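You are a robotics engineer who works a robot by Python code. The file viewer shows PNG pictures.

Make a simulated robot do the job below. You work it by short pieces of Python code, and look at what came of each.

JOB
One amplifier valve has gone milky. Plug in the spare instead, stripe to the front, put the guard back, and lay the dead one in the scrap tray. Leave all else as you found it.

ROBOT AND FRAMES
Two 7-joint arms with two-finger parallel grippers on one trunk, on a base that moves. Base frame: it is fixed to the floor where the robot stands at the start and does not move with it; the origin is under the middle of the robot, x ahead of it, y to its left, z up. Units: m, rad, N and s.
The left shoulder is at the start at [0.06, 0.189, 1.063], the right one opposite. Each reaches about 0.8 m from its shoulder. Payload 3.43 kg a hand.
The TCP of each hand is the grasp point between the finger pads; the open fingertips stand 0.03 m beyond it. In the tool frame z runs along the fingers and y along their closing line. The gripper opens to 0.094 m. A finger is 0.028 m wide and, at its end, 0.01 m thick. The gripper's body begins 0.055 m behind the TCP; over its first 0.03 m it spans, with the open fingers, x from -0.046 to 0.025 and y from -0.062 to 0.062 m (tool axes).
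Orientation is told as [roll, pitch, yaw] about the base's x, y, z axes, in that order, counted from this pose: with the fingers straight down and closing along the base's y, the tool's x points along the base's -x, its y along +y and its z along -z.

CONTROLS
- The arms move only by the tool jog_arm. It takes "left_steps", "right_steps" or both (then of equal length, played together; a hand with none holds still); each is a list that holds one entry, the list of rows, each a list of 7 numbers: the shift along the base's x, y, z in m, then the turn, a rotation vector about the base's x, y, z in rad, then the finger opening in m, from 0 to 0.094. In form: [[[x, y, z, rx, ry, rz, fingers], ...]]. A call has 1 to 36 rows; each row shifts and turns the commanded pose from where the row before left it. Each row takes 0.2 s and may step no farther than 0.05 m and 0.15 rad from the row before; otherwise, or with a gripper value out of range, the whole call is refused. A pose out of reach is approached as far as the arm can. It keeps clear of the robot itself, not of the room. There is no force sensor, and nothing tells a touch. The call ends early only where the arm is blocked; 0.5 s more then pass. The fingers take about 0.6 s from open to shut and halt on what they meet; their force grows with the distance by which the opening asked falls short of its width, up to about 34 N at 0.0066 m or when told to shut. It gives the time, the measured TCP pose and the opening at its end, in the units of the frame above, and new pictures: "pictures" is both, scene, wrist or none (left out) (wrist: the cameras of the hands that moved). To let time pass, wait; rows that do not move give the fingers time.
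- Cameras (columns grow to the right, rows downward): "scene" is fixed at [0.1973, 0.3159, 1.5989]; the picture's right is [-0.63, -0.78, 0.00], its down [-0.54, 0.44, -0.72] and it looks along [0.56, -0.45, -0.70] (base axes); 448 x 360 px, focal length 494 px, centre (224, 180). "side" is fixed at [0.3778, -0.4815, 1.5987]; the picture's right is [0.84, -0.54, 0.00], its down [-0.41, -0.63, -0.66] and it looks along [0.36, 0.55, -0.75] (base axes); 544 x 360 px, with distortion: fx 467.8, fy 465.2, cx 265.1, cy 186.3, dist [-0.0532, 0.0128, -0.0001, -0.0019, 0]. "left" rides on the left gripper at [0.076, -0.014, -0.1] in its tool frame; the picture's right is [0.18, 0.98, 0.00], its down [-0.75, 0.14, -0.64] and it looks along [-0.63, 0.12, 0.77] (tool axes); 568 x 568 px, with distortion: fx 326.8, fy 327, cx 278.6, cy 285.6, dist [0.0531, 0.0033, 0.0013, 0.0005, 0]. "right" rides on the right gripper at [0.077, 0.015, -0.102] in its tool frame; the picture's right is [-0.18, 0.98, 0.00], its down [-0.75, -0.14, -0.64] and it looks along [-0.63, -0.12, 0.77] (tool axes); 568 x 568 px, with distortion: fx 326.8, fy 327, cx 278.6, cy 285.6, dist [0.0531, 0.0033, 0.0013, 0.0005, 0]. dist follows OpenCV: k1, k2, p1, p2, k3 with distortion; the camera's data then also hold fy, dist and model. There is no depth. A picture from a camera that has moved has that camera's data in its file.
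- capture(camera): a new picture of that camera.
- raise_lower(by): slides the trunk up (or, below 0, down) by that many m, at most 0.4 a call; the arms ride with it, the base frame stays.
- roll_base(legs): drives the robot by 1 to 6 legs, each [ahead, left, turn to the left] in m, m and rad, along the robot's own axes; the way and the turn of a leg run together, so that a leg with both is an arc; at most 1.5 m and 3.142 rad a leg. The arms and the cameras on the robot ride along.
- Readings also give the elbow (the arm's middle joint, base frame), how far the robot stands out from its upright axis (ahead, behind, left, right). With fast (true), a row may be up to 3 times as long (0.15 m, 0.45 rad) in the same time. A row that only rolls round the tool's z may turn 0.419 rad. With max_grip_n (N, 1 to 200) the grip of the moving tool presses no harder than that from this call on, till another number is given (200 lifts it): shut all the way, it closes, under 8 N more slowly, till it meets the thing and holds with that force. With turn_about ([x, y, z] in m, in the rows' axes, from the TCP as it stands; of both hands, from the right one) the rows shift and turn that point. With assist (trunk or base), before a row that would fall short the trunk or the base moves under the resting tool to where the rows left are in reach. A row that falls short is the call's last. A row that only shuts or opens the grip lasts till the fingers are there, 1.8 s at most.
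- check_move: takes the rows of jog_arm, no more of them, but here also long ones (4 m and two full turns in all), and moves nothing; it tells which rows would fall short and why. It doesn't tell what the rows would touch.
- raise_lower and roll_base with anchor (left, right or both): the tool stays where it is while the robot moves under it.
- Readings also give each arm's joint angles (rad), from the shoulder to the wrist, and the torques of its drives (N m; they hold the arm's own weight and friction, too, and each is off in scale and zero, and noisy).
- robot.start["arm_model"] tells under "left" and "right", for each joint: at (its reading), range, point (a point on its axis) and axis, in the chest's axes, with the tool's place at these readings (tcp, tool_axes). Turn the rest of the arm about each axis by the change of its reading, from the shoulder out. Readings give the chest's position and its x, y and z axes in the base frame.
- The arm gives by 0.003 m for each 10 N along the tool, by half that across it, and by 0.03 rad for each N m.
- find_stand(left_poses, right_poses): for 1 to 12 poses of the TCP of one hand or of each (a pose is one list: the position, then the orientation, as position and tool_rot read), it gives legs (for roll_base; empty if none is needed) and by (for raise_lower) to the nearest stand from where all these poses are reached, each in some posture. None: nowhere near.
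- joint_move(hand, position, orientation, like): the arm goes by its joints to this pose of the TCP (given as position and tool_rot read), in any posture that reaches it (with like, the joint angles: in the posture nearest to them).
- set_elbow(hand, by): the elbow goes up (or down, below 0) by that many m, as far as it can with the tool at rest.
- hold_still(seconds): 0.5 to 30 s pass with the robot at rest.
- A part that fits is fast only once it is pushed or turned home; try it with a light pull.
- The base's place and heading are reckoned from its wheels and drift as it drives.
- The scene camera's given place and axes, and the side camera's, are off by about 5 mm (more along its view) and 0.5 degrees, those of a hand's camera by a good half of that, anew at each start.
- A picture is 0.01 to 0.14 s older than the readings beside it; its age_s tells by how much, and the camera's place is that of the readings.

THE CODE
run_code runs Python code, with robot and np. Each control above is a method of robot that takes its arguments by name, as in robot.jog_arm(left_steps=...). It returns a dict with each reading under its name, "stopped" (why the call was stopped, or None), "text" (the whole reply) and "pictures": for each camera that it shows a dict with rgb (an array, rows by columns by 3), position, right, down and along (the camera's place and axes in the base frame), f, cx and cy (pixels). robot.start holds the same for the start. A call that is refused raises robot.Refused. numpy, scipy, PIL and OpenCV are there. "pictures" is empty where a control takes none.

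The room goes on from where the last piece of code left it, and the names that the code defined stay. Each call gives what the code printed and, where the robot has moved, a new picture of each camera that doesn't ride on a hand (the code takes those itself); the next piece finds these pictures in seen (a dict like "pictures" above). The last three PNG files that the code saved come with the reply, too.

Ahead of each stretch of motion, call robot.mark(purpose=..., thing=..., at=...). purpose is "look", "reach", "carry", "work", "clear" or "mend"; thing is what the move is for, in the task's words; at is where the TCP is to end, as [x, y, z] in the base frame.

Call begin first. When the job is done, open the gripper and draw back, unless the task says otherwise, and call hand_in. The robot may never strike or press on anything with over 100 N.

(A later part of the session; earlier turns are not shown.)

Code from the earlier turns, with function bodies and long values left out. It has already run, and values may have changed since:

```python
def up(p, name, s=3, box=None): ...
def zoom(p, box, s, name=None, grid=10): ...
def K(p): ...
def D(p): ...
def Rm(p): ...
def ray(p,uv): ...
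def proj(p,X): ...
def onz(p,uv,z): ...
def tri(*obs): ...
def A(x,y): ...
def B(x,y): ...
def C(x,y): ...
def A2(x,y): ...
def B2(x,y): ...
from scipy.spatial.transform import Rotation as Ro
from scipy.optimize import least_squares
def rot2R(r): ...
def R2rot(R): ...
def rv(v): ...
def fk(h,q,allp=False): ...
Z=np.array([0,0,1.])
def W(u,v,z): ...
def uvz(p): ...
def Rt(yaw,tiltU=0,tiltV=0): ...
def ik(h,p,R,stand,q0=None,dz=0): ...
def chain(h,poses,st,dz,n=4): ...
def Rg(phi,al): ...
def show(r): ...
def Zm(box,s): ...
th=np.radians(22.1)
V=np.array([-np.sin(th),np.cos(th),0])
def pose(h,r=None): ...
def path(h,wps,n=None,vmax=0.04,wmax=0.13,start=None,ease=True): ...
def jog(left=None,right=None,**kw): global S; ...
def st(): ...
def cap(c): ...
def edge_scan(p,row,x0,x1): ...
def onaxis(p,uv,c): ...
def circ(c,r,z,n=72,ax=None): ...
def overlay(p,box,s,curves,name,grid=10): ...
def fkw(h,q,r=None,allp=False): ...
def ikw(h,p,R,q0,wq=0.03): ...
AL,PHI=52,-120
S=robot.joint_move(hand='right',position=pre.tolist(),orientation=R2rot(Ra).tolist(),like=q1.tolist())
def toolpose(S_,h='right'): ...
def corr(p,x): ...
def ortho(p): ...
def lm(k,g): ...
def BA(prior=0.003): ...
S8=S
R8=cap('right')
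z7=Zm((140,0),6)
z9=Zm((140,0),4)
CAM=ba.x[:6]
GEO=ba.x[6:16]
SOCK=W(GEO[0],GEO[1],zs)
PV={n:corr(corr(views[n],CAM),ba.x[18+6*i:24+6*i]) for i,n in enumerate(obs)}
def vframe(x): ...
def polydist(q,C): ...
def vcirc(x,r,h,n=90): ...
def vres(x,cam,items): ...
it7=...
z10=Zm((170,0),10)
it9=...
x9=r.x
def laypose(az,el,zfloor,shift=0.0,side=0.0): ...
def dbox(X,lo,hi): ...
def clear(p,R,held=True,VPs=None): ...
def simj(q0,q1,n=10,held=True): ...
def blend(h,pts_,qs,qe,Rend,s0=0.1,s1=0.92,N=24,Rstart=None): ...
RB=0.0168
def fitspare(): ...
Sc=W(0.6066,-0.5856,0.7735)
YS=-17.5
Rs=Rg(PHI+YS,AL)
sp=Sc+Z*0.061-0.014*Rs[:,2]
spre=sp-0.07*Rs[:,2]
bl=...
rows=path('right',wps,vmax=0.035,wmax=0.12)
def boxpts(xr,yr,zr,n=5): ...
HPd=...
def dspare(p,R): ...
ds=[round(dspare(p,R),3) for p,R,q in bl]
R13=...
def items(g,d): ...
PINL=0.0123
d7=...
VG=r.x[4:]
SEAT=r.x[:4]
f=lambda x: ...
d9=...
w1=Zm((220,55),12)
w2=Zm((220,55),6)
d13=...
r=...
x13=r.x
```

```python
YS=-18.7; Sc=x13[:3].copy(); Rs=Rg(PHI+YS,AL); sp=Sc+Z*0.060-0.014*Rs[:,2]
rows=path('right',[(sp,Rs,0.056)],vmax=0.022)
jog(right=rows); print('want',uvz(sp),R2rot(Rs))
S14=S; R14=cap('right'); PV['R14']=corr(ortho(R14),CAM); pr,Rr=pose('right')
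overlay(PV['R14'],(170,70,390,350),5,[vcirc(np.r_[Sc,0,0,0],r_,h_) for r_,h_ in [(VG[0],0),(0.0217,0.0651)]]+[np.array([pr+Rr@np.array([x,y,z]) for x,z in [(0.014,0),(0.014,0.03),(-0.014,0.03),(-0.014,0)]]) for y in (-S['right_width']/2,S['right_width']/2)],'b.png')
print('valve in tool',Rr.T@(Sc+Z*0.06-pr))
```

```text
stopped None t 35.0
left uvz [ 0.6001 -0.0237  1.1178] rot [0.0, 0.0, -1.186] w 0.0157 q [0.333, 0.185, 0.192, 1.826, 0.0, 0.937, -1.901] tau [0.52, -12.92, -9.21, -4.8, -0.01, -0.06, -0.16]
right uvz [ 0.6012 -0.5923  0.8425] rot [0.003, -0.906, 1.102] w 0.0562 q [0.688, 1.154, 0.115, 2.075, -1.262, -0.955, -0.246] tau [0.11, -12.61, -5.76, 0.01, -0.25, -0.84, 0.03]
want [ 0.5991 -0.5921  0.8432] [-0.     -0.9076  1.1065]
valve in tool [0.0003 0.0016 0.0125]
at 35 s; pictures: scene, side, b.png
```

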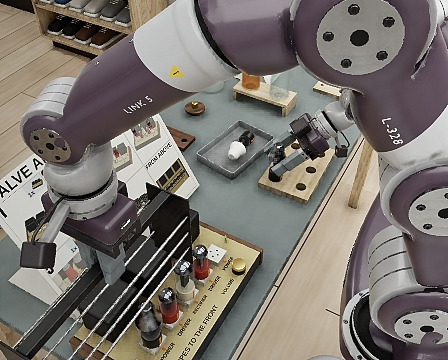

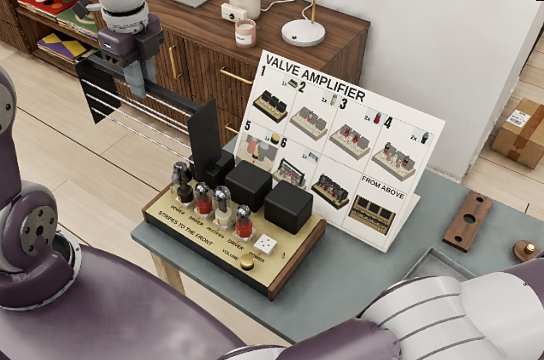

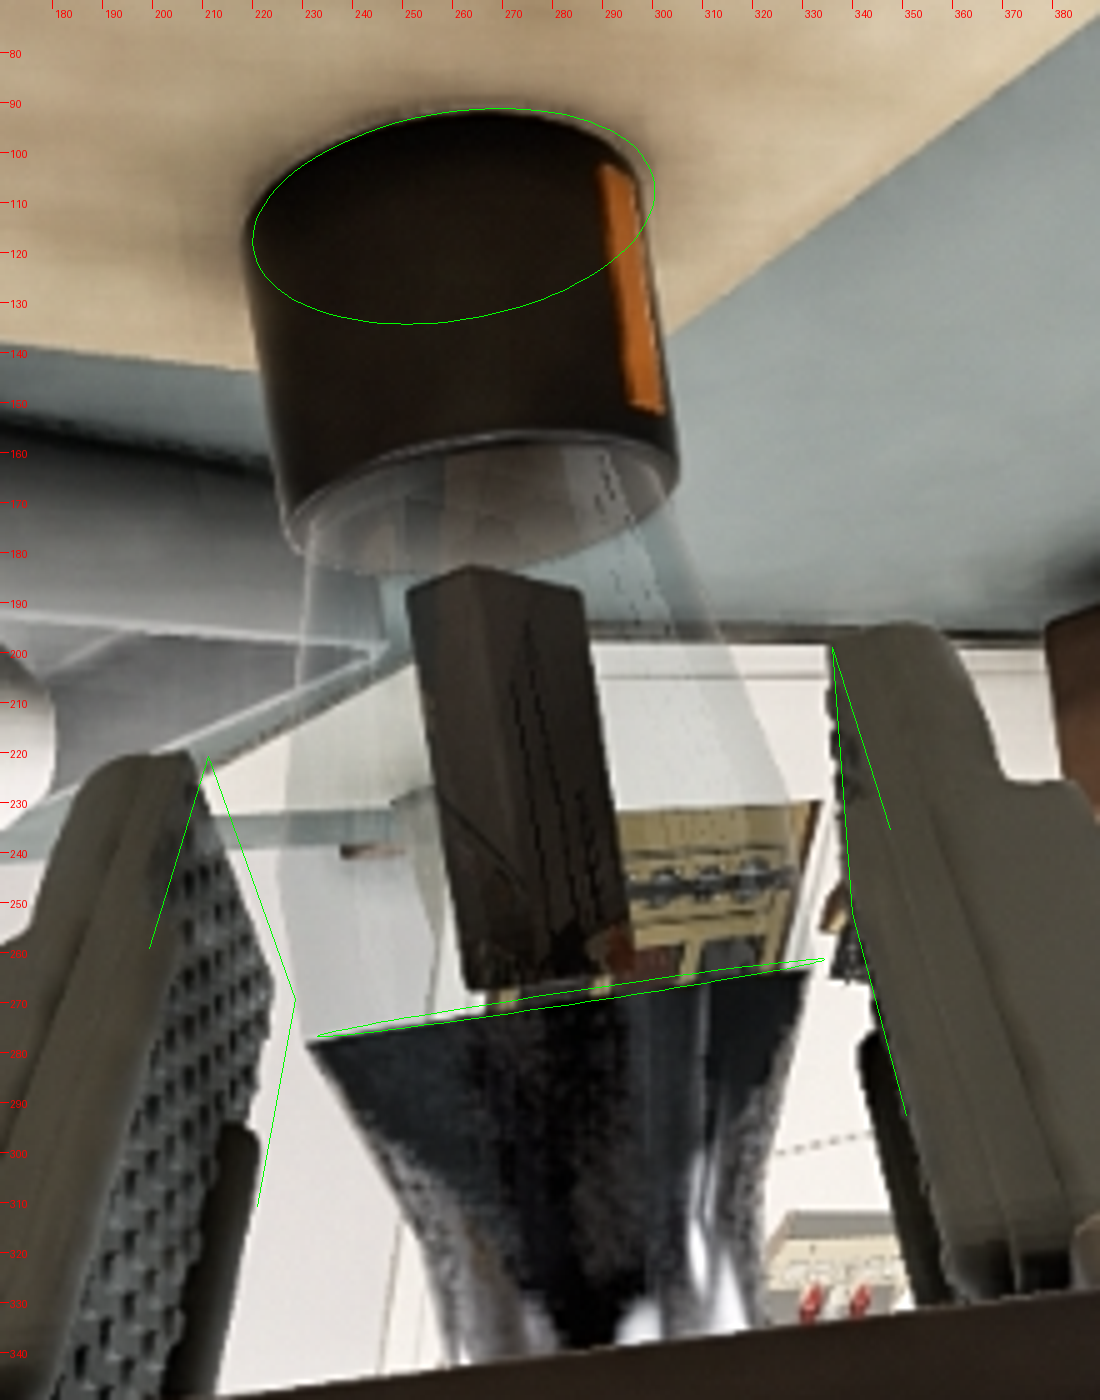

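```python
d=Rr[:,1]*0.0014
jog(right=[[*d,0,0,0,0.05],[0,0,0,0,0,0,0]],max_grip_n=200)
S15=S; R15=cap('right')
robot.mark(purpose='carry',thing='spare valve',at=W(0.594,-0.294,0.92).tolist())
jog(right=[[0,0,dz,0,0,0,0] for dz in (0.005,0.012,0.013)])
S16=S; R16=cap('right'); PV['R16']=corr(ortho(R16),CAM)
zoom(R16,(200,60,320,190),10,'a.png'); zoom(R16,(200,170,360,350),7,'b.png')
```

```text
stopped None t 36.0
left uvz [ 0.6    -0.0238  1.1179] rot [0.0, 0.0, -1.187] w 0.0157 q [0.333, 0.183, 0.192, 1.827, 0.0, 0.937, -1.901] tau [0.51, -12.75, -9.15, -4.93, 0.01, -0.05, -0.16]
right uvz [ 0.6001 -0.5909  0.8444] rot [0.006, -0.903, 1.1] w 0.0424 q [0.684, 1.148, 0.119, 2.084, -1.257, -0.955, -0.251] tau [0.1, -12.86, -5.78, -0.03, -0.23, -1.0, 0.03]
stopped None t 37.1
left uvz [ 0.6001 -0.0236  1.1178] rot [0.0, 0.0, -1.187] w 0.0157 q [0.333, 0.185, 0.192, 1.826, 0.0, 0.937, -1.901] tau [0.47, -12.54, -9.34, -4.91, 0.01, -0.03, -0.17]
right uvz [ 0.601  -0.5911  0.8736] rot [0.008, -0.904, 1.101] w 0.0426 q [0.682, 1.051, 0.108, 2.154, -1.281, -0.942, -0.206] tau [0.18, -12.5, -5.46, 0.03, -0.08, -1.09, 0.01]
at 37 s; pictures: scene, side, a.png, b.png
```

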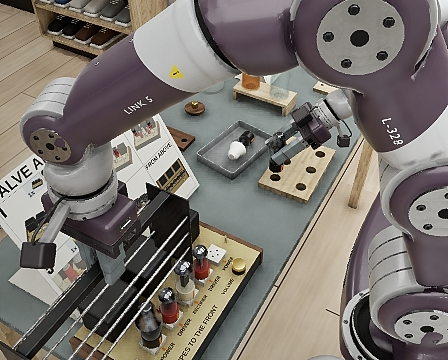

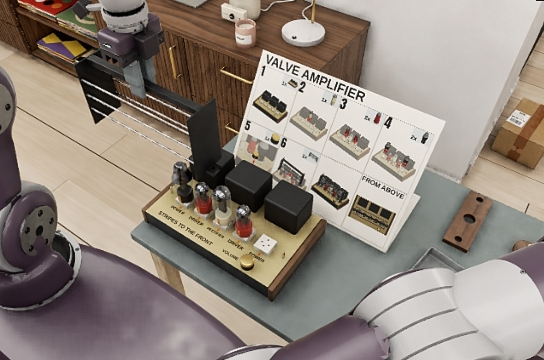

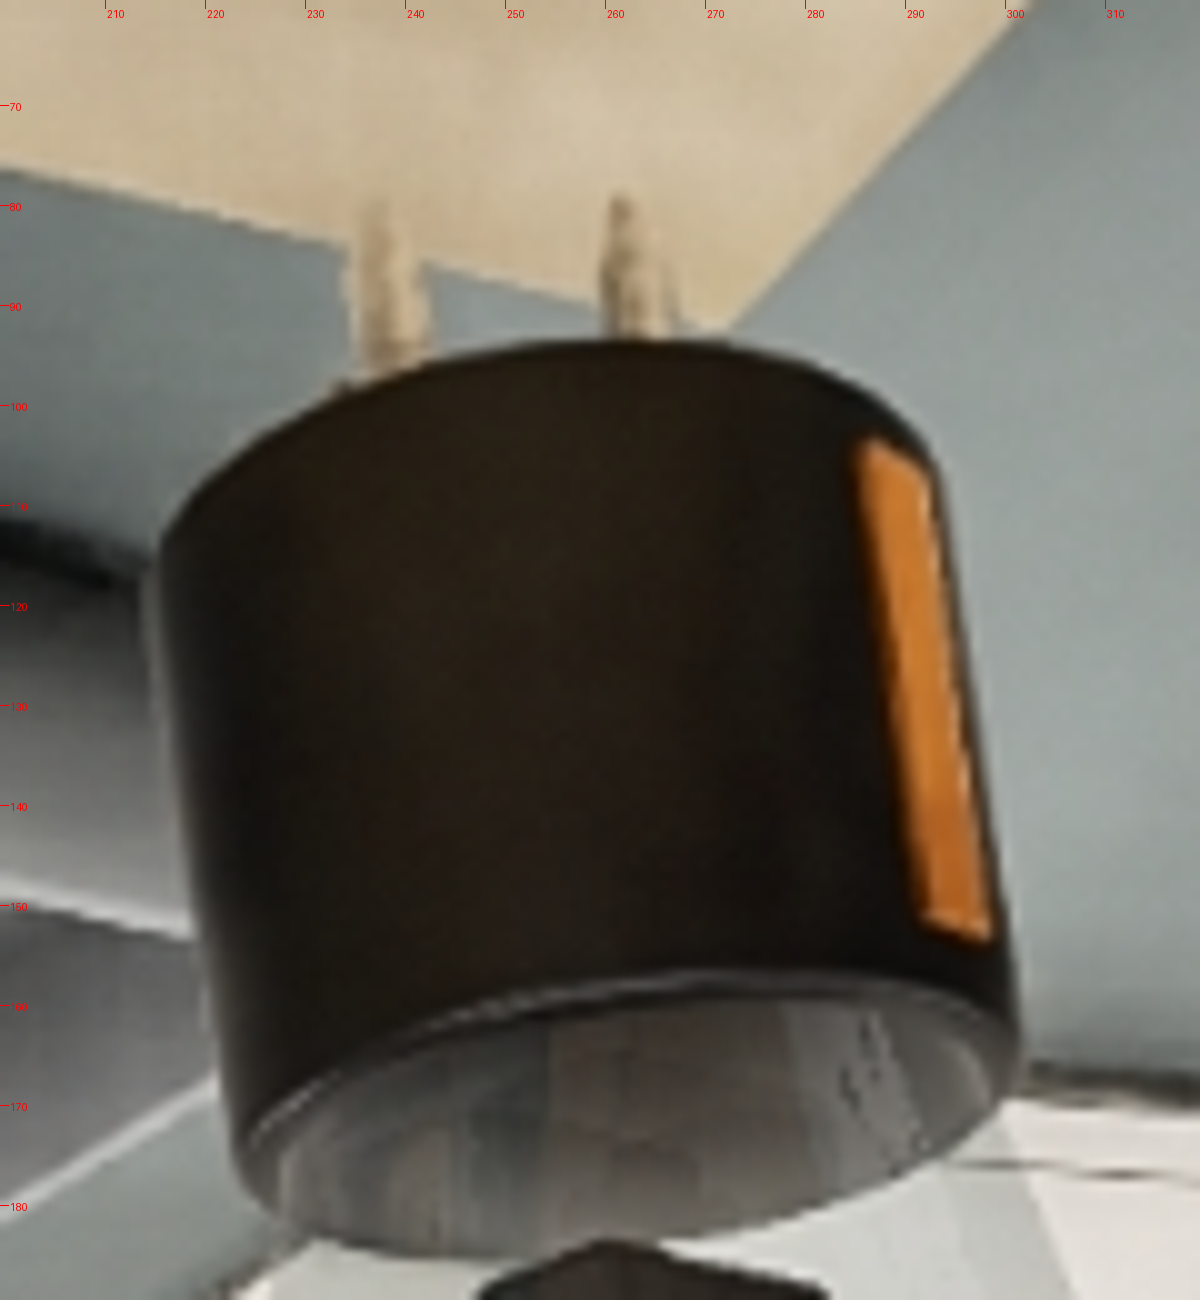

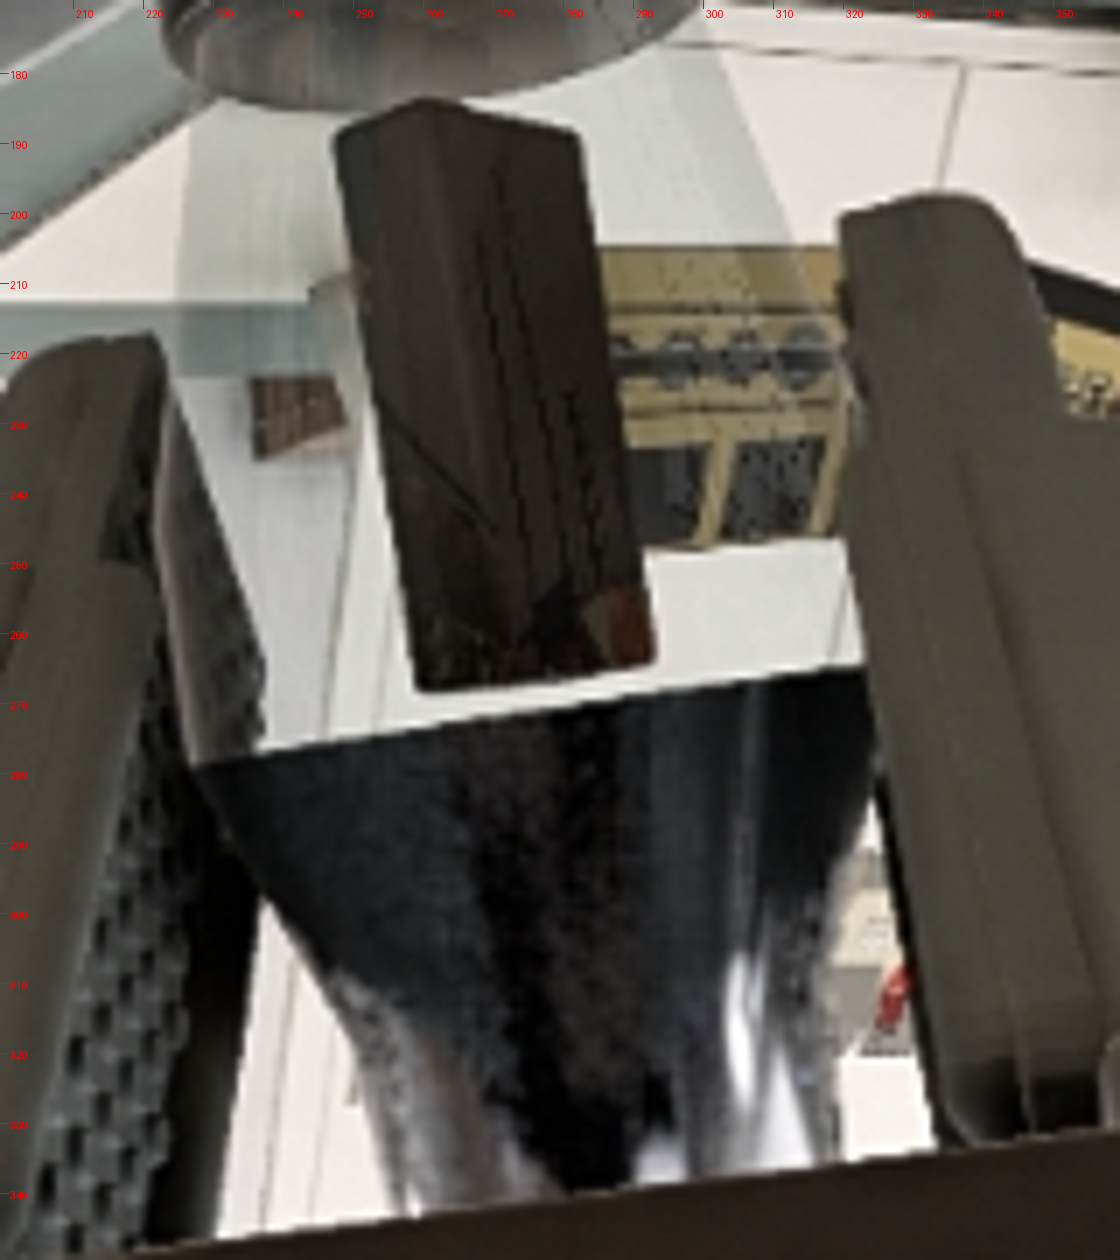

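```python
w1=Zm((200,60),10); w2=Zm((200,170),7)
d16=dict(bot=[w1(*q) for q in [(165,530),(240,452),(330,398),(450,358),(560,341),(680,342),(800,364),(890,410)]],sil=[w1(*q) for q in [(146,640),(172,820),(200,990),(226,1130),(955,580),(982,780),(1010,970)]],
 belly=[w2(*q) for q in [(160,580),(185,740)]],getter=[w2(*q) for q in [(270,750),(450,720),(650,690),(830,667)]],bl=w1(858,437),br=w1(926,468),tl=w1(927,920),tr=w1(992,941),pinR=w1(376,198),pinF=w1(620,192))
p16,Rt16=toolpose(S16)
x0=np.r_[Sc+Z*0.03,0,0,np.radians(YS)]
r=least_squares(lambda x:vres(x,PV['R16'],items(VG,d16)),x0,x_scale=0.001); x16=r.x; print(uvz(x16[:3]),np.degrees(x16[3:]),r.fun.round(1)); sg=np.sqrt(np.diag(np.linalg.inv(r.jac.T@r.jac)))*0.5; print(sg[:3],np.degrees(sg[3:]))
def incam(x,cam):
    o,R=vframe(x); Rc=Rm(cam); return Rc@(o-cam['position']), Rc@R
oc,Rc_=incam(x16,PV['R16']); print('spare in cam',oc)
oc7,Rc7=incam(np.r_[SEAT[:3],0,0,SEAT[3]],PV['R7']); print('seated dead in cam',oc7,'rot diff in valve axes',np.degrees(Ro.from_matrix(Rc7.T@Rc_).as_rotvec()))
oc9,Rc9=incam(least_squares(f,x9,x_scale=0.001).x,PV['R9']); print('dead after pull',oc9,np.degrees(Ro.from_matrix(Rc7.T@Rc9).as_rotvec()))
o16,Rv16=vframe(x16); oS=Rt16.T@(o16-p16); RS=Rt16.T@Rv16; print('in tool',oS,RS[:,2])
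Rgoal=rv(Z*(th+SEAT[3]))@RS.T; pgoal=SEAT[:3]-Rgoal@oS; print('goal',uvz(pgoal),R2rot(Rgoal),'dead grip',uvz(S8['right_position']),S8['right_tool_rot'])
```

```text
[ 0.6095 -0.5848  0.8055] [ -0.7254   0.6234 -20.4524] [-0.4 -0.2  0.3  0.4  0.3  0.1 -0.  -0.2  0.2  0.4  0.3 -0.  -0.1 -0.1
 -0.   0.1  0.1  0.2 -0.5 -0.5  0.3  0.7  0.  -1.2  0.1  0.6 -0.1 -1.2
 -0.2 -0.3 -1.   0.4  0.3]
[0.0002 0.0003 0.0001] [0.2922 0.2327 0.7212]
spare in cam [-0.0103 -0.071   0.1393]
seated dead in cam [-0.0099 -0.0697  0.1401] rot diff in valve axes [-0.5775  0.4777 -1.3489]
dead after pull [-0.0124 -0.0804  0.1396] [-1.355   0.1595 -1.0637]
in tool [ 0.0469 -0.0012  0.0505] [-0.7957  0.0009 -0.6057]
goal [ 0.5928 -0.2941  0.8949] [ 0.0014 -0.9202  1.4614] dead grip [ 0.594 -0.293  0.894] [0.002, -0.9, 1.433]
at 37 s; pictures: none, as the robot has not moved
```

```python
p0,Rr=pose('right'); w=Ro.from_matrix(Rgoal@Rr.T).as_rotvec()
hov=pgoal+Z*0.022
wps=[(W(0.598,-0.54,0.912),rv(w*0.2)@Rr,0),(W(0.594,-0.42,0.943),rv(w*0.65)@Rr,0),(W(0.5928,-0.325,0.943),Rgoal,0),(pgoal+Z*0.037-V*0.003,Rgoal,0),(hov,Rgoal,0)]
rows=path('right',wps,vmax=0.03); print(len(rows))
VS=[oS+RS@np.array([r_*np.cos(t),r_*np.sin(t),h_]) for r_,h_ in[(0.01,-0.0125),(0.0168,0),(0.0217,0.05),(0.0217,0.066),(0.014,0.1)] for t in np.arange(0,6.28,0.785)]
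p,R=p0,Rr
for row in rows:
    p=p+row[:3]; R=rv(row[3:6])@R; c_=clear(p,R,True,VS); print(uvz(p).round(3),{k_:round(float(c_[k_]),3) for k_ in ['trafo','amp','pin','knob','drv']})
ck=robot.check_move(right_steps=[rows]); print(ck['text'])
if 'every row' in ck['text']:
    jog(right=rows); print('want',uvz(hov),R2rot(Rgoal))
    S17=S; R17=cap('right'); zoom(R17,(160,0,360,190),7,'a.png')
```

```text
12
[ 0.6   -0.578  0.886] {'trafo': 0.218, 'amp': 0.182, 'pin': 0.204, 'knob': 0.241, 'drv': 0.286}
[ 0.599 -0.554  0.904] {'trafo': 0.195, 'amp': 0.167, 'pin': 0.186, 'knob': 0.221, 'drv': 0.262}
[ 0.597 -0.528  0.917] {'trafo': 0.173, 'amp': 0.148, 'pin': 0.167, 'knob': 0.2, 'drv': 0.235}
[ 0.596 -0.499  0.928] {'trafo': 0.15, 'amp': 0.123, 'pin': 0.146, 'knob': 0.179, 'drv': 0.207}
[ 0.595 -0.469  0.937] {'trafo': 0.129, 'amp': 0.099, 'pin': 0.118, 'knob': 0.156, 'drv': 0.178}
[ 0.594 -0.438  0.942] {'trafo': 0.106, 'amp': 0.075, 'pin': 0.091, 'knob': 0.129, 'drv': 0.148}
[ 0.594 -0.408  0.943] {'trafo': 0.079, 'amp': 0.055, 'pin': 0.064, 'knob': 0.102, 'drv': 0.119}
[ 0.593 -0.377  0.943] {'trafo': 0.055, 'amp': 0.047, 'pin': 0.039, 'knob': 0.076, 'drv': 0.09}
[ 0.593 -0.346  0.943] {'trafo': 0.041, 'amp': 0.047, 'pin': 0.028, 'knob': 0.053, 'drv': 0.061}
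[ 0.593 -0.316  0.942] {'trafo': 0.035, 'amp': 0.045, 'pin': 0.028, 'knob': 0.04, 'drv': 0.035}
[ 0.593 -0.296  0.93 ] {'trafo': 0.027, 'amp': 0.033, 'pin': 0.032, 'knob': 0.032, 'drv': 0.015}
[ 0.593 -0.294  0.917] {'trafo': 0.023, 'amp': 0.02, 'pin': 0.028, 'knob': 0.026, 'drv': 0.01}
every row is in reach
stopped None t 40.7
left uvz [ 0.6003 -0.0238  1.1162] rot [0.0, 0.0, -1.187] w 0.0157 q [0.333, 0.19, 0.175, 1.834, 0.0, 0.941, -1.901] tau [0.43, -12.98, -9.1, -4.74, -0.02, -0.07, -0.16]
right uvz [ 0.5917 -0.2938  0.9188] rot [-0.009, -0.919, 1.469] w 0.0426 q [-0.307, 0.85, 0.199, 2.246, -0.698, -1.037, -0.133] tau [-0.54, -12.14, -6.53, -1.17, -0.04, -0.97, 0.07]
want [ 0.5928 -0.2941  0.9169] [ 0.0014 -0.9202  1.4614]
at 41 s; pictures: scene, side, a.png
```

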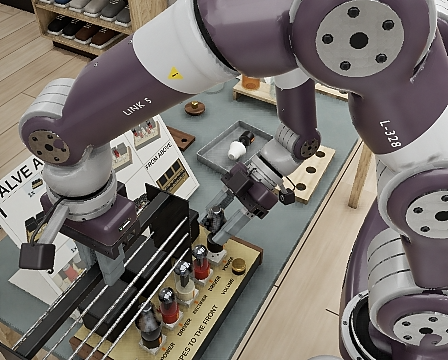

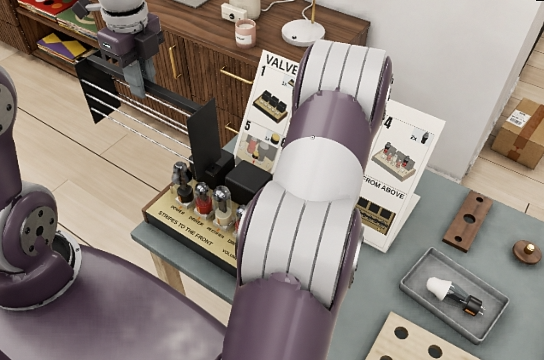

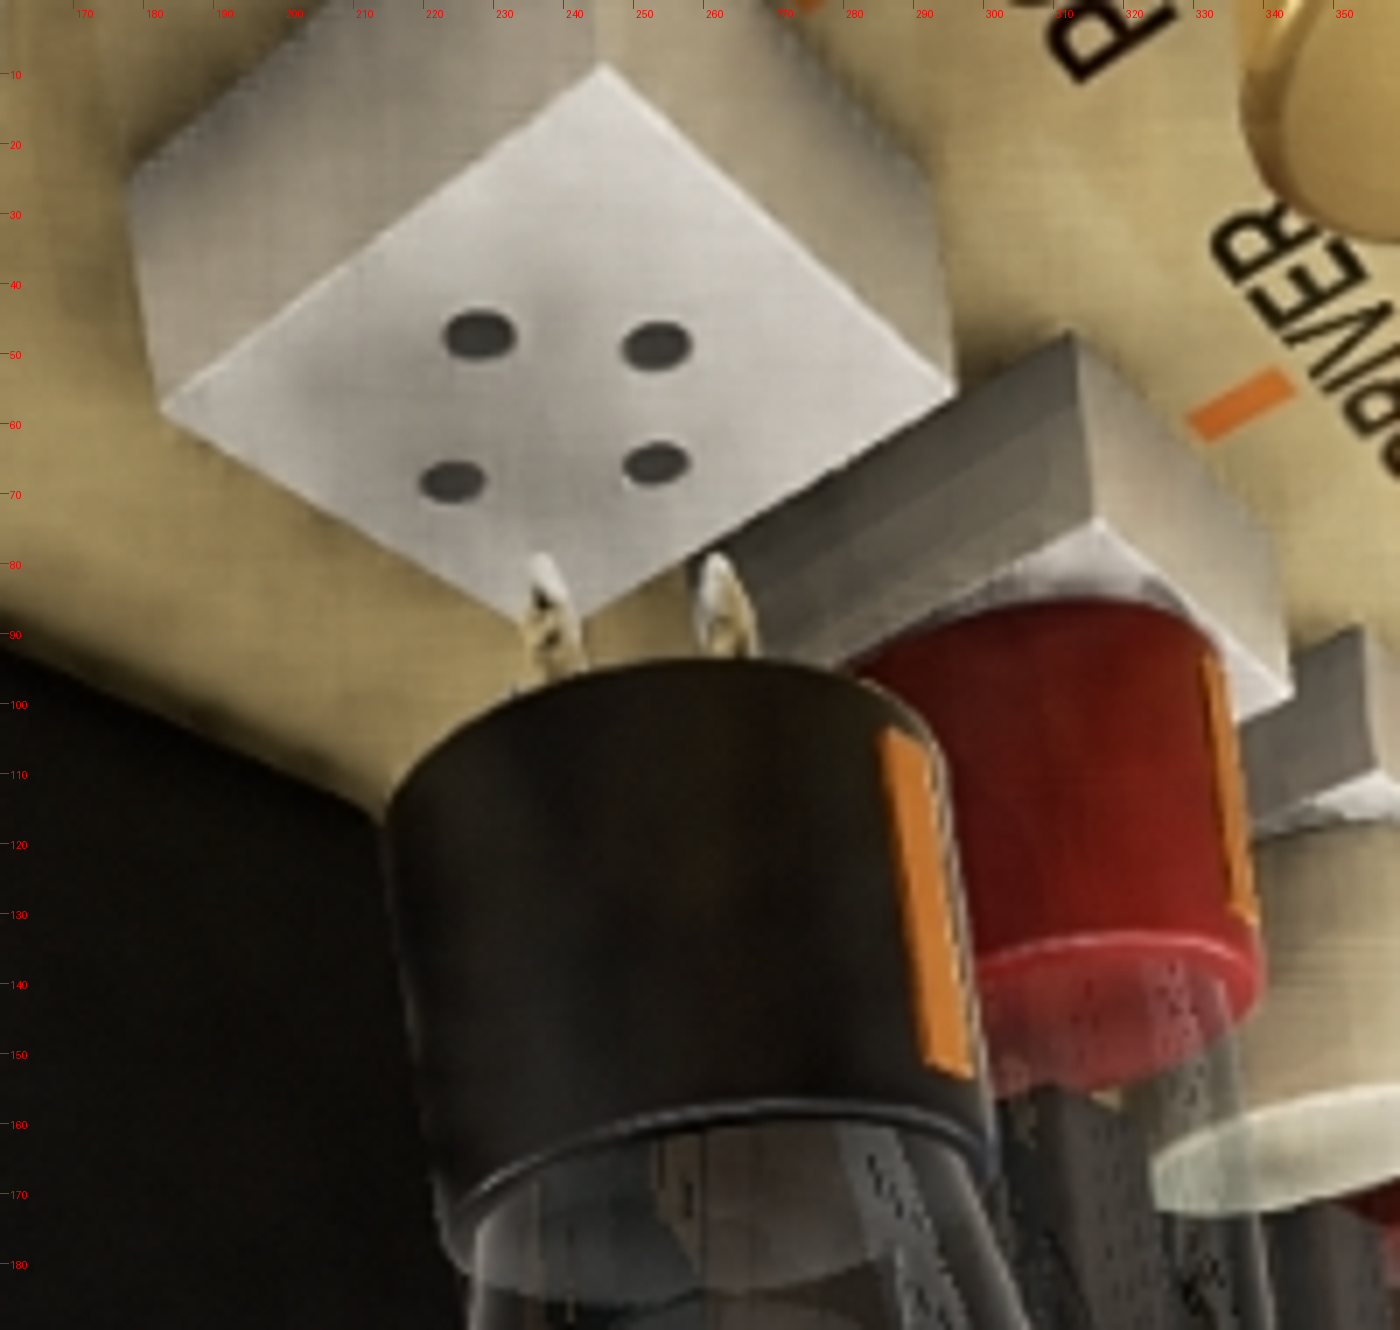

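```python
HL={'hR':(0,-0.008),'hF':(-0.0065,0),'hB':(0.0098,0),'hL':(0,0.008)}
def LM(k): return SOCK+rv(Z*(th+GEO[3]))@np.array([*HL[k],0]) if isinstance(k,str) else lm(k,GEO)
def locate(p,ob):
    c0_=corr(ortho(p),CAM)
    f=lambda e: np.r_[((proj(corr(c0_,e),[LM(k) for k,_ in ob])-np.array([q for _,q in ob]))/0.4).ravel(),e[:3]/0.002,e[3:]/0.004]
    r=least_squares(f,np.zeros(6),x_scale=0.001); print('cam corr',r.x,'rms',np.sqrt((r.fun**2).mean()).round(2)); return corr(c0_,r.x)
w1=Zm((160,0),7)
ob17=[('hR',w1(480,335)),('hF',w1(657,346)),('hB',w1(452,482)),('hL',w1(656,464)),(('s',0,-1,-1,1),w1(605,62)),(('s',0,1,-1,1),w1(160,409)),(('s',0,-1,1,1),w1(958,391)),(('s',0,1,-1,0),w1(127,180)),
 (('s',1,-1,-1,0),w1(1072,331)),(('s',1,-1,-1,1),w1(1100,518)),(('s',1,-1,1,1),w1(1295,693)),(('m',1),w1(1241,404)),(('s',2,-1,-1,0),w1(1361,623)),(('s',2,-1,-1,1),w1(1378,769))]
PV['R17']=locate(R17,ob17)
print('valve moved in grip?',np.abs(R17['rgb'][100:160,280:300].astype(float)-R16['rgb'][100:160,280:300]).mean())
d17=dict(d16); d17.update(bl=w1(885,728),br=w1(921,747),tl=w1(928,1065),tr=w1(972,1078),pinR=w1(542,554),pinF=w1(717,554))
d17['bot']=[w1(*q) for q in [(400,790),(450,735),(520,694),(620,664),(720,657),(820,667),(885,695)]]
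print({k:(np.round(d17[k],1).tolist(),np.round(d16[k],1).tolist()) for k in ['bl','br','tl','tr','pinR','pinF']})
def report(cam,d,x0):
    r=least_squares(lambda x:vres(x,cam,items(VG,d)),x0,x_scale=0.001); x=r.x; o,R=vframe(x)
    print('base vs seat',uvz(o-SEAT[:3]),'tilt/yaw deg',np.degrees(uvz([x[3],x[4],0])[:2]),np.degrees(x[5]-SEAT[3]),'rms',np.sqrt((r.fun**2).mean()).round(2))
    for k,l in HL.items(): print(k,uvz(o+R@np.array([*l,-PINL])-LM(k)))
    return x
x17=report(PV['R17'],d17,np.r_[SEAT[:3]+0.022*Z,0,0,0])
```

```text
cam corr [-0.0003  0.0001 -0.0002 -0.0001 -0.0025  0.0027] rms 0.53
valve moved in grip? 25.988333333333333
{'bl': ([285.9, 103.5], [285.3, 103.2]), 'br': ([291.1, 106.2], [292.1, 106.3]), 'tl': ([292.1, 151.6], [292.2, 151.5]), 'tr': ([298.4, 153.5], [298.7, 153.6]), 'pinR': ([236.9, 78.6], [237.1, 79.3]), 'pinF': ([261.9, 78.6], [261.5, 78.7])}
base vs seat [-0.0016  0.0008  0.0227] tilt/yaw deg [ 0.081 -0.002] 0.12683664999621128 rms 0.35
hR [-0.0015  0.0007  0.0119]
hF [-0.0015  0.0007  0.0119]
hB [-0.0015  0.0008  0.0119]
hL [-0.0015  0.0007  0.0119]
at 41 s; pictures: none, as the robot has not moved
```

```python
robot.mark(purpose='work',thing='spare valve',at=pgoal.tolist())
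d=W(0.0015,-0.0007,-0.0095)
jog(right=[[*(d*k),0,0,0,0] for k in (0.6,0.4)])
S18=S; R18=cap('right'); zoom(R18,(160,0,360,190),7,'a.png')
```

```text
stopped None t 41.5
left uvz [ 0.6003 -0.0238  1.1162] rot [0.0, 0.0, -1.187] w 0.0157 q [0.333, 0.19, 0.175, 1.834, 0.0, 0.941, -1.901] tau [0.49, -12.91, -9.14, -4.76, 0.0, -0.06, -0.15]
right uvz [ 0.5932 -0.295   0.9085] rot [-0.007, -0.919, 1.469] w 0.0426 q [-0.302, 0.883, 0.208, 2.22, -0.698, -1.047, -0.143] tau [-0.04, -12.94, -6.54, -0.74, -0.01, -0.99, 0.0]
at 42 s; pictures: scene, side, a.png
```

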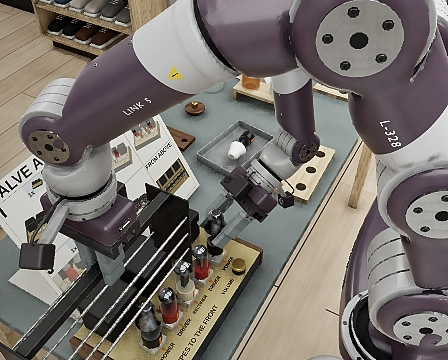

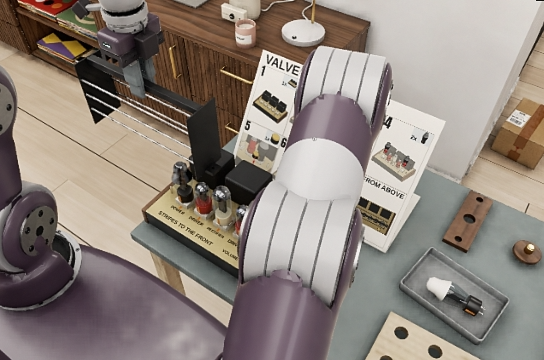

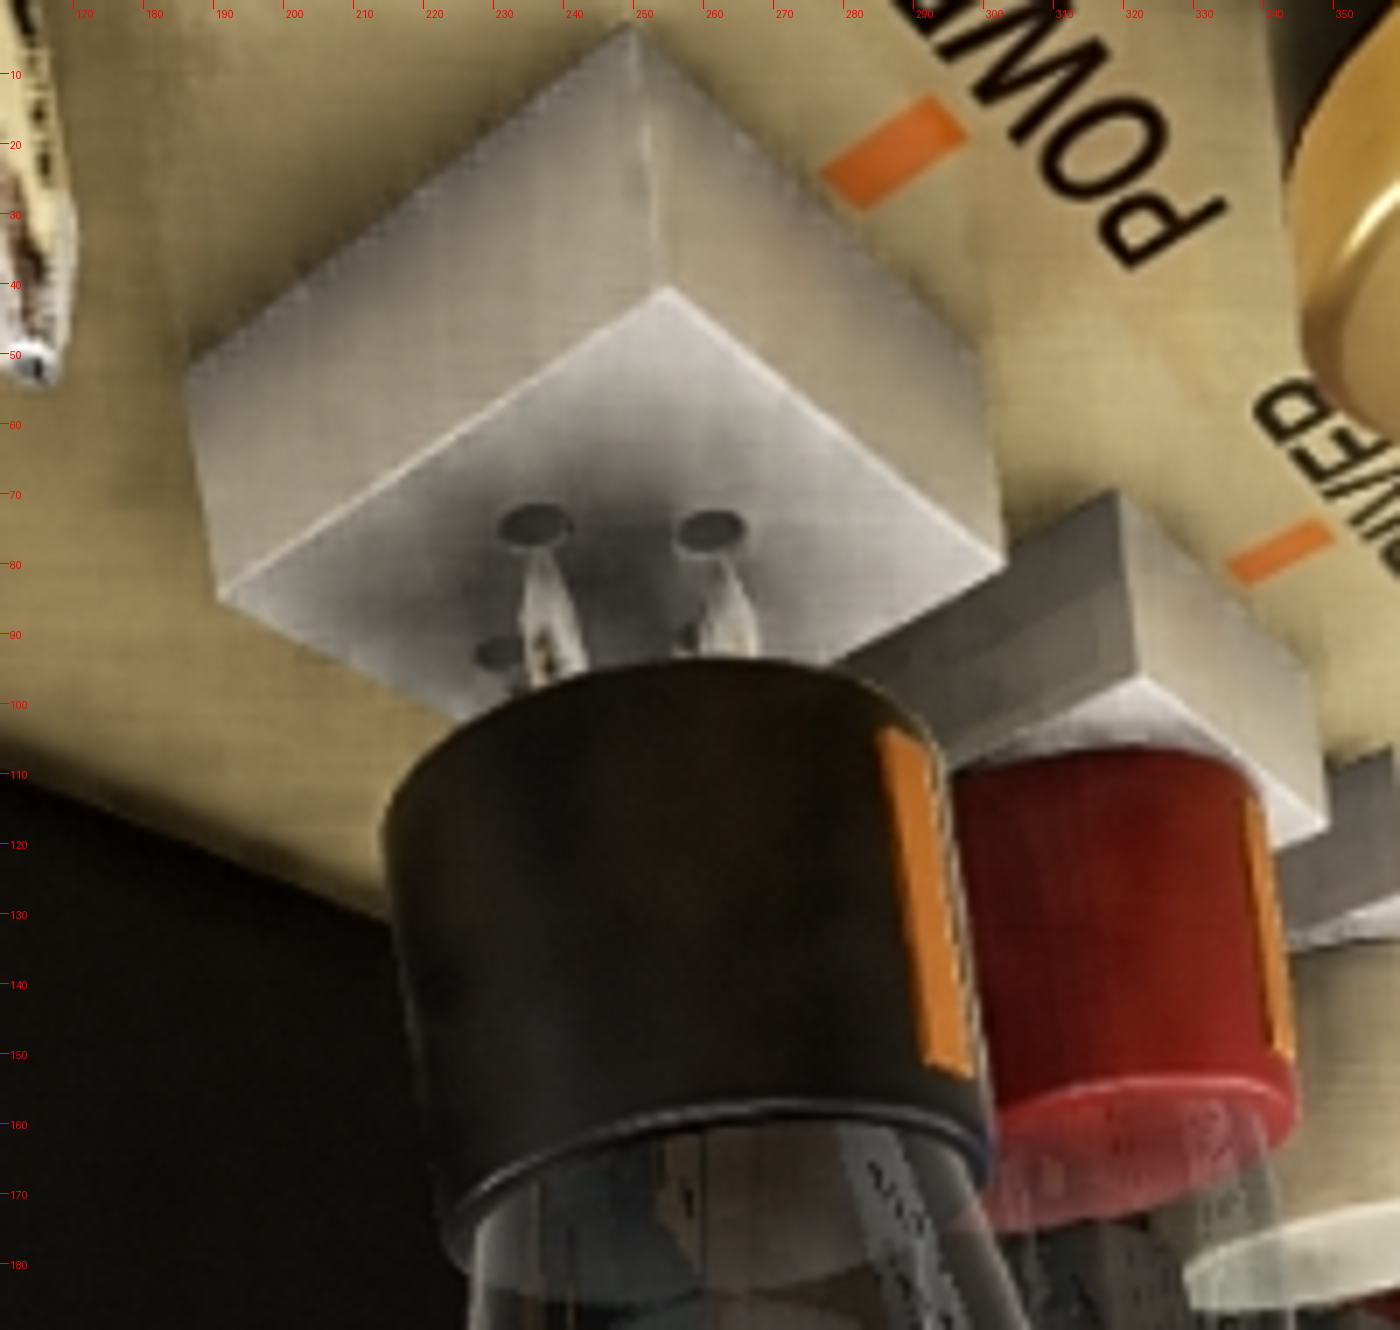

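```python
ob18=[('hR',w1(535,525)),('hF',w1(712,530)),(('s',0,-1,-1,1),w1(667,284)),(('s',0,1,-1,1),w1(217,596)),(('s',0,-1,1,1),w1(1006,563)),(('s',0,1,-1,0),w1(185,378)),(('s',0,-1,-1,0),w1(634,24)),(('m',0),w1(894,152)),
 (('s',1,-1,-1,0),w1(1118,490)),(('s',1,-1,-1,1),w1(1143,675)),(('s',1,-1,1,1),w1(1329,825)),(('m',1),w1(1281,552)),(('p',1),w1(33,371))]
PV['R18']=locate(R18,ob18)
x18=report(PV['R18'],d17,np.r_[SEAT[:3]+0.012*Z,0,0,0])
```

```text
cam corr [-0.0006  0.0006  0.001   0.003  -0.0038  0.0043] rms 0.82
base vs seat [-0.0004 -0.0003  0.0125] tilt/yaw deg [-0.0362  0.1801] 0.12284100183306376 rms 0.35
hR [-0.0003 -0.0003  0.0017]
hF [-0.0003 -0.0004  0.0017]
hB [-0.0003 -0.0003  0.0017]
hL [-0.0004 -0.0003  0.0017]
at 42 s; pictures: none, as the robot has not moved
```

```python
rows=[[*W(0.0003,0.0003,-0.001),0,0,0,0]]+[[0,0,-dz,0,0,0,0] for dz in (0.002,0.0025,0.0025,0.0025,0.002)]
jog(right=rows)
S19=S; R19=cap('right'); zoom(R19,(160,0,360,190),7,'a.png'); zoom(R19,(200,170,360,350),5,'b.png')
```

```text
stopped None t 43.0
left uvz [ 0.6003 -0.022   1.118 ] rot [0.0, 0.0, -1.186] w 0.0157 q [0.333, 0.192, 0.175, 1.834, 0.0, 0.941, -1.901] tau [0.45, -12.27, -9.16, -5.05, -0.04, -0.09, -0.15]
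right uvz [ 0.5945 -0.2937  0.899 ] rot [-0.01, -0.93, 1.47] w 0.0426 q [-0.295, 0.916, 0.22, 2.194, -0.698, -1.072, -0.159] tau [1.05, -8.62, -3.34, 0.25, 0.2, 0.73, -0.02]
at 43 s; pictures: scene, side, a.png, b.png
```

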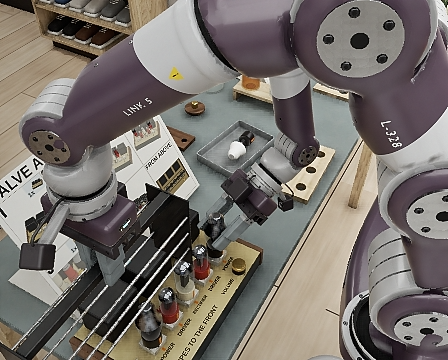

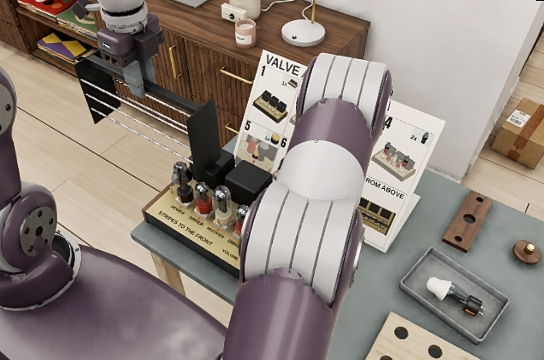

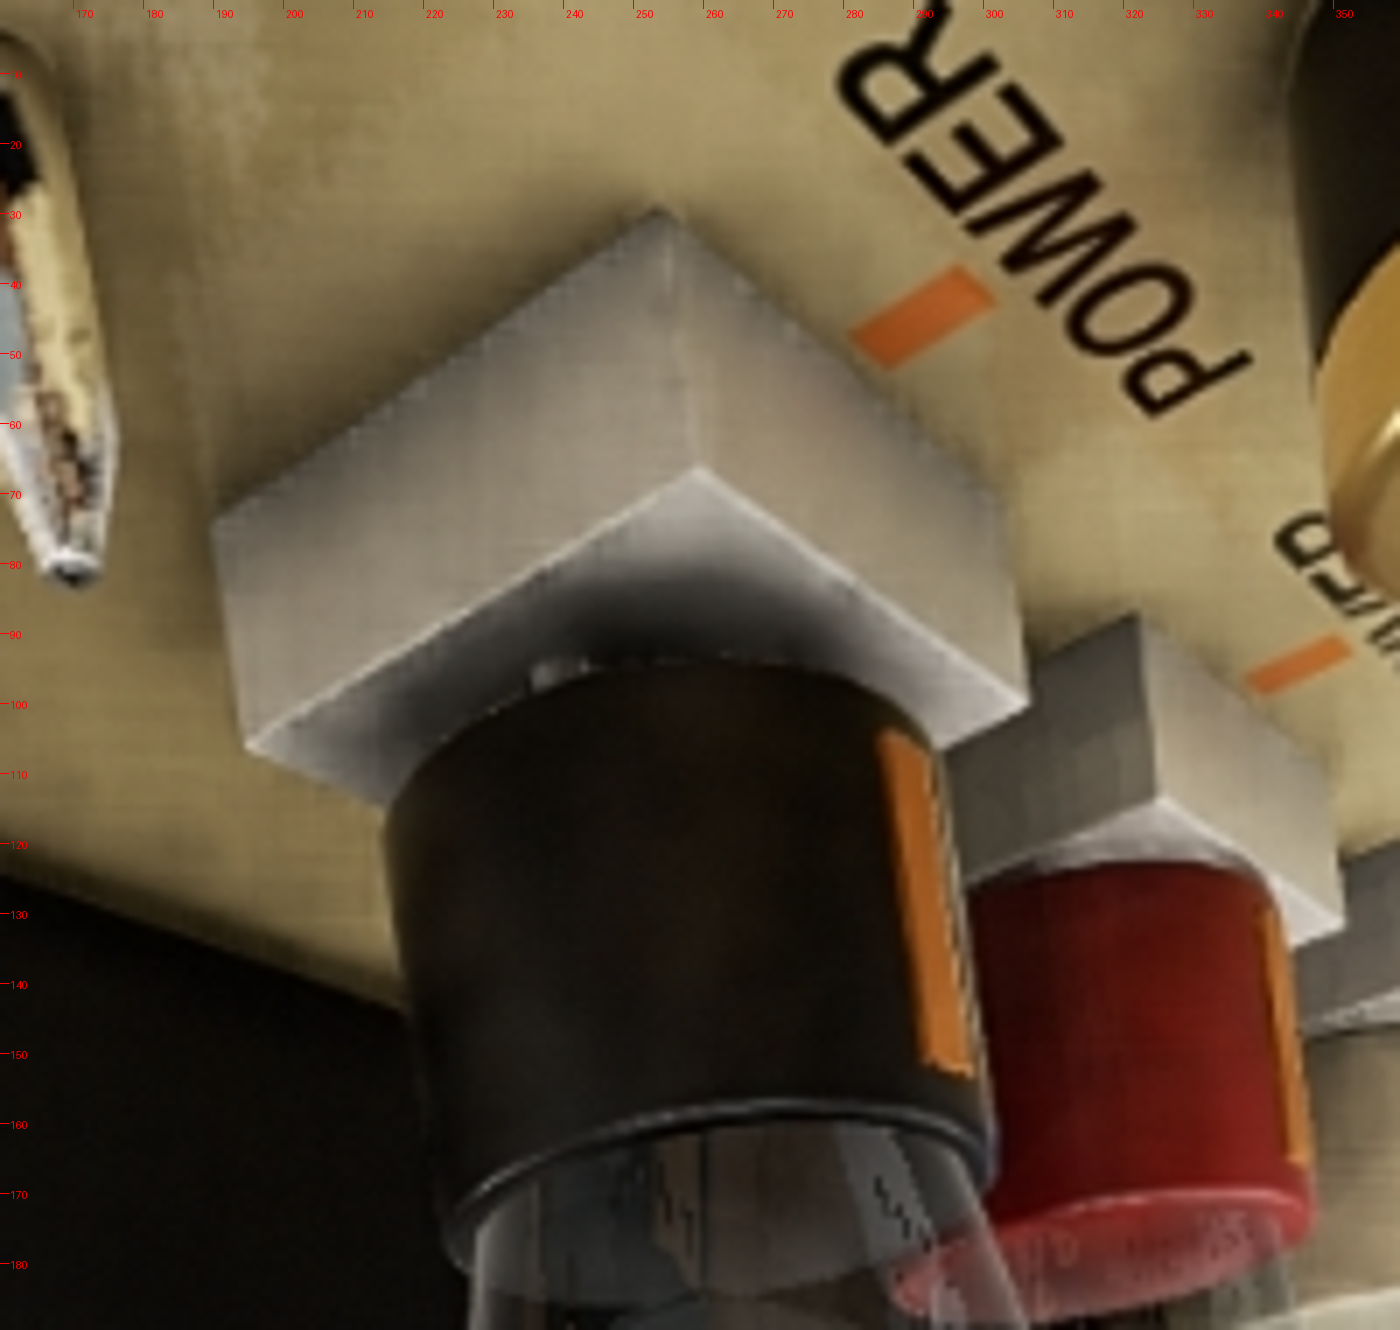

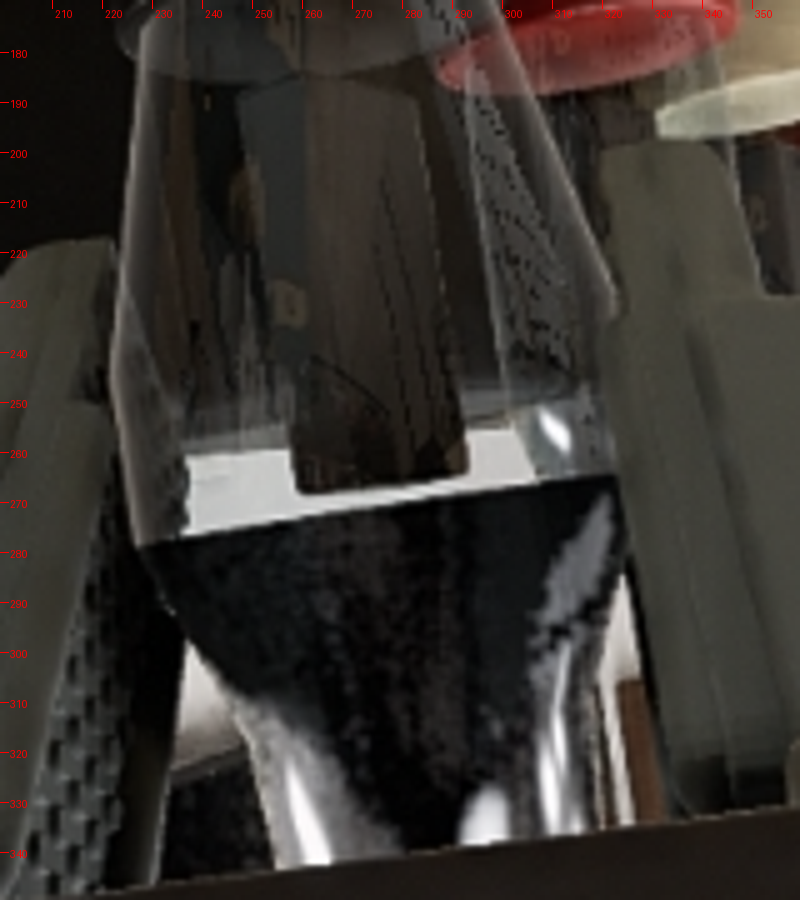

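```python
ob19=[(('s',0,-1,-1,1),w1(699,466)),(('s',0,1,-1,1),w1(246,747)),(('s',0,-1,1,1),w1(1030,703)),(('s',0,1,-1,0),w1(211,524)),(('s',0,-1,-1,0),w1(662,205)),(('m',0),w1(922,317)),
 (('s',1,-1,-1,0),w1(1138,612)),(('s',1,-1,-1,1),w1(1162,795)),(('s',1,-1,1,1),w1(1346,924)),(('m',1),w1(1299,665)),(('p',1),w1(72,572))]
PV['R19']=locate(R19,ob19)
x19=report(PV['R19'],d17,np.r_[SEAT[:3]+0.004*Z,0,0,0])
jog(right=[[0,0,-dz,0,0,0,0] for dz in (0.002,0.002,0.002)])
S20=S; R20=cap('right'); zoom(R20,(160,0,360,190),7,'a.png'); zoom(R8,(160,0,360,190),7,'b.png')
```

```text
cam corr [ 0.      0.0006 -0.0002  0.0024 -0.0024  0.0046] rms 0.69
base vs seat [-0.     -0.0001  0.0041] tilt/yaw deg [ 0.3888 -0.1765] 0.15347146437665465 rms 0.35
hR [ 0.0001 -0.0001 -0.0067]
hF [ 0.0001 -0.0001 -0.0067]
hB [ 0.0001 -0.0001 -0.0066]
hL [ 0.0001 -0.0001 -0.0066]
stopped None t 43.7
left uvz [ 0.6007 -0.0218  1.1178] rot [0.0, 0.0, -1.187] w 0.0157 q [0.332, 0.194, 0.175, 1.833, 0.0, 0.941, -1.901] tau [0.5, -12.78, -9.23, -4.88, 0.0, -0.07, -0.16]
right uvz [ 0.5935 -0.2952  0.8947] rot [-0.004, -0.928, 1.466] w 0.0426 q [-0.293, 0.932, 0.223, 2.182, -0.702, -1.075, -0.161] tau [1.4, -6.63, -2.39, 0.13, 0.68, 1.82, -0.12]
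at 44 s; pictures: scene, side, a.png, b.png
```

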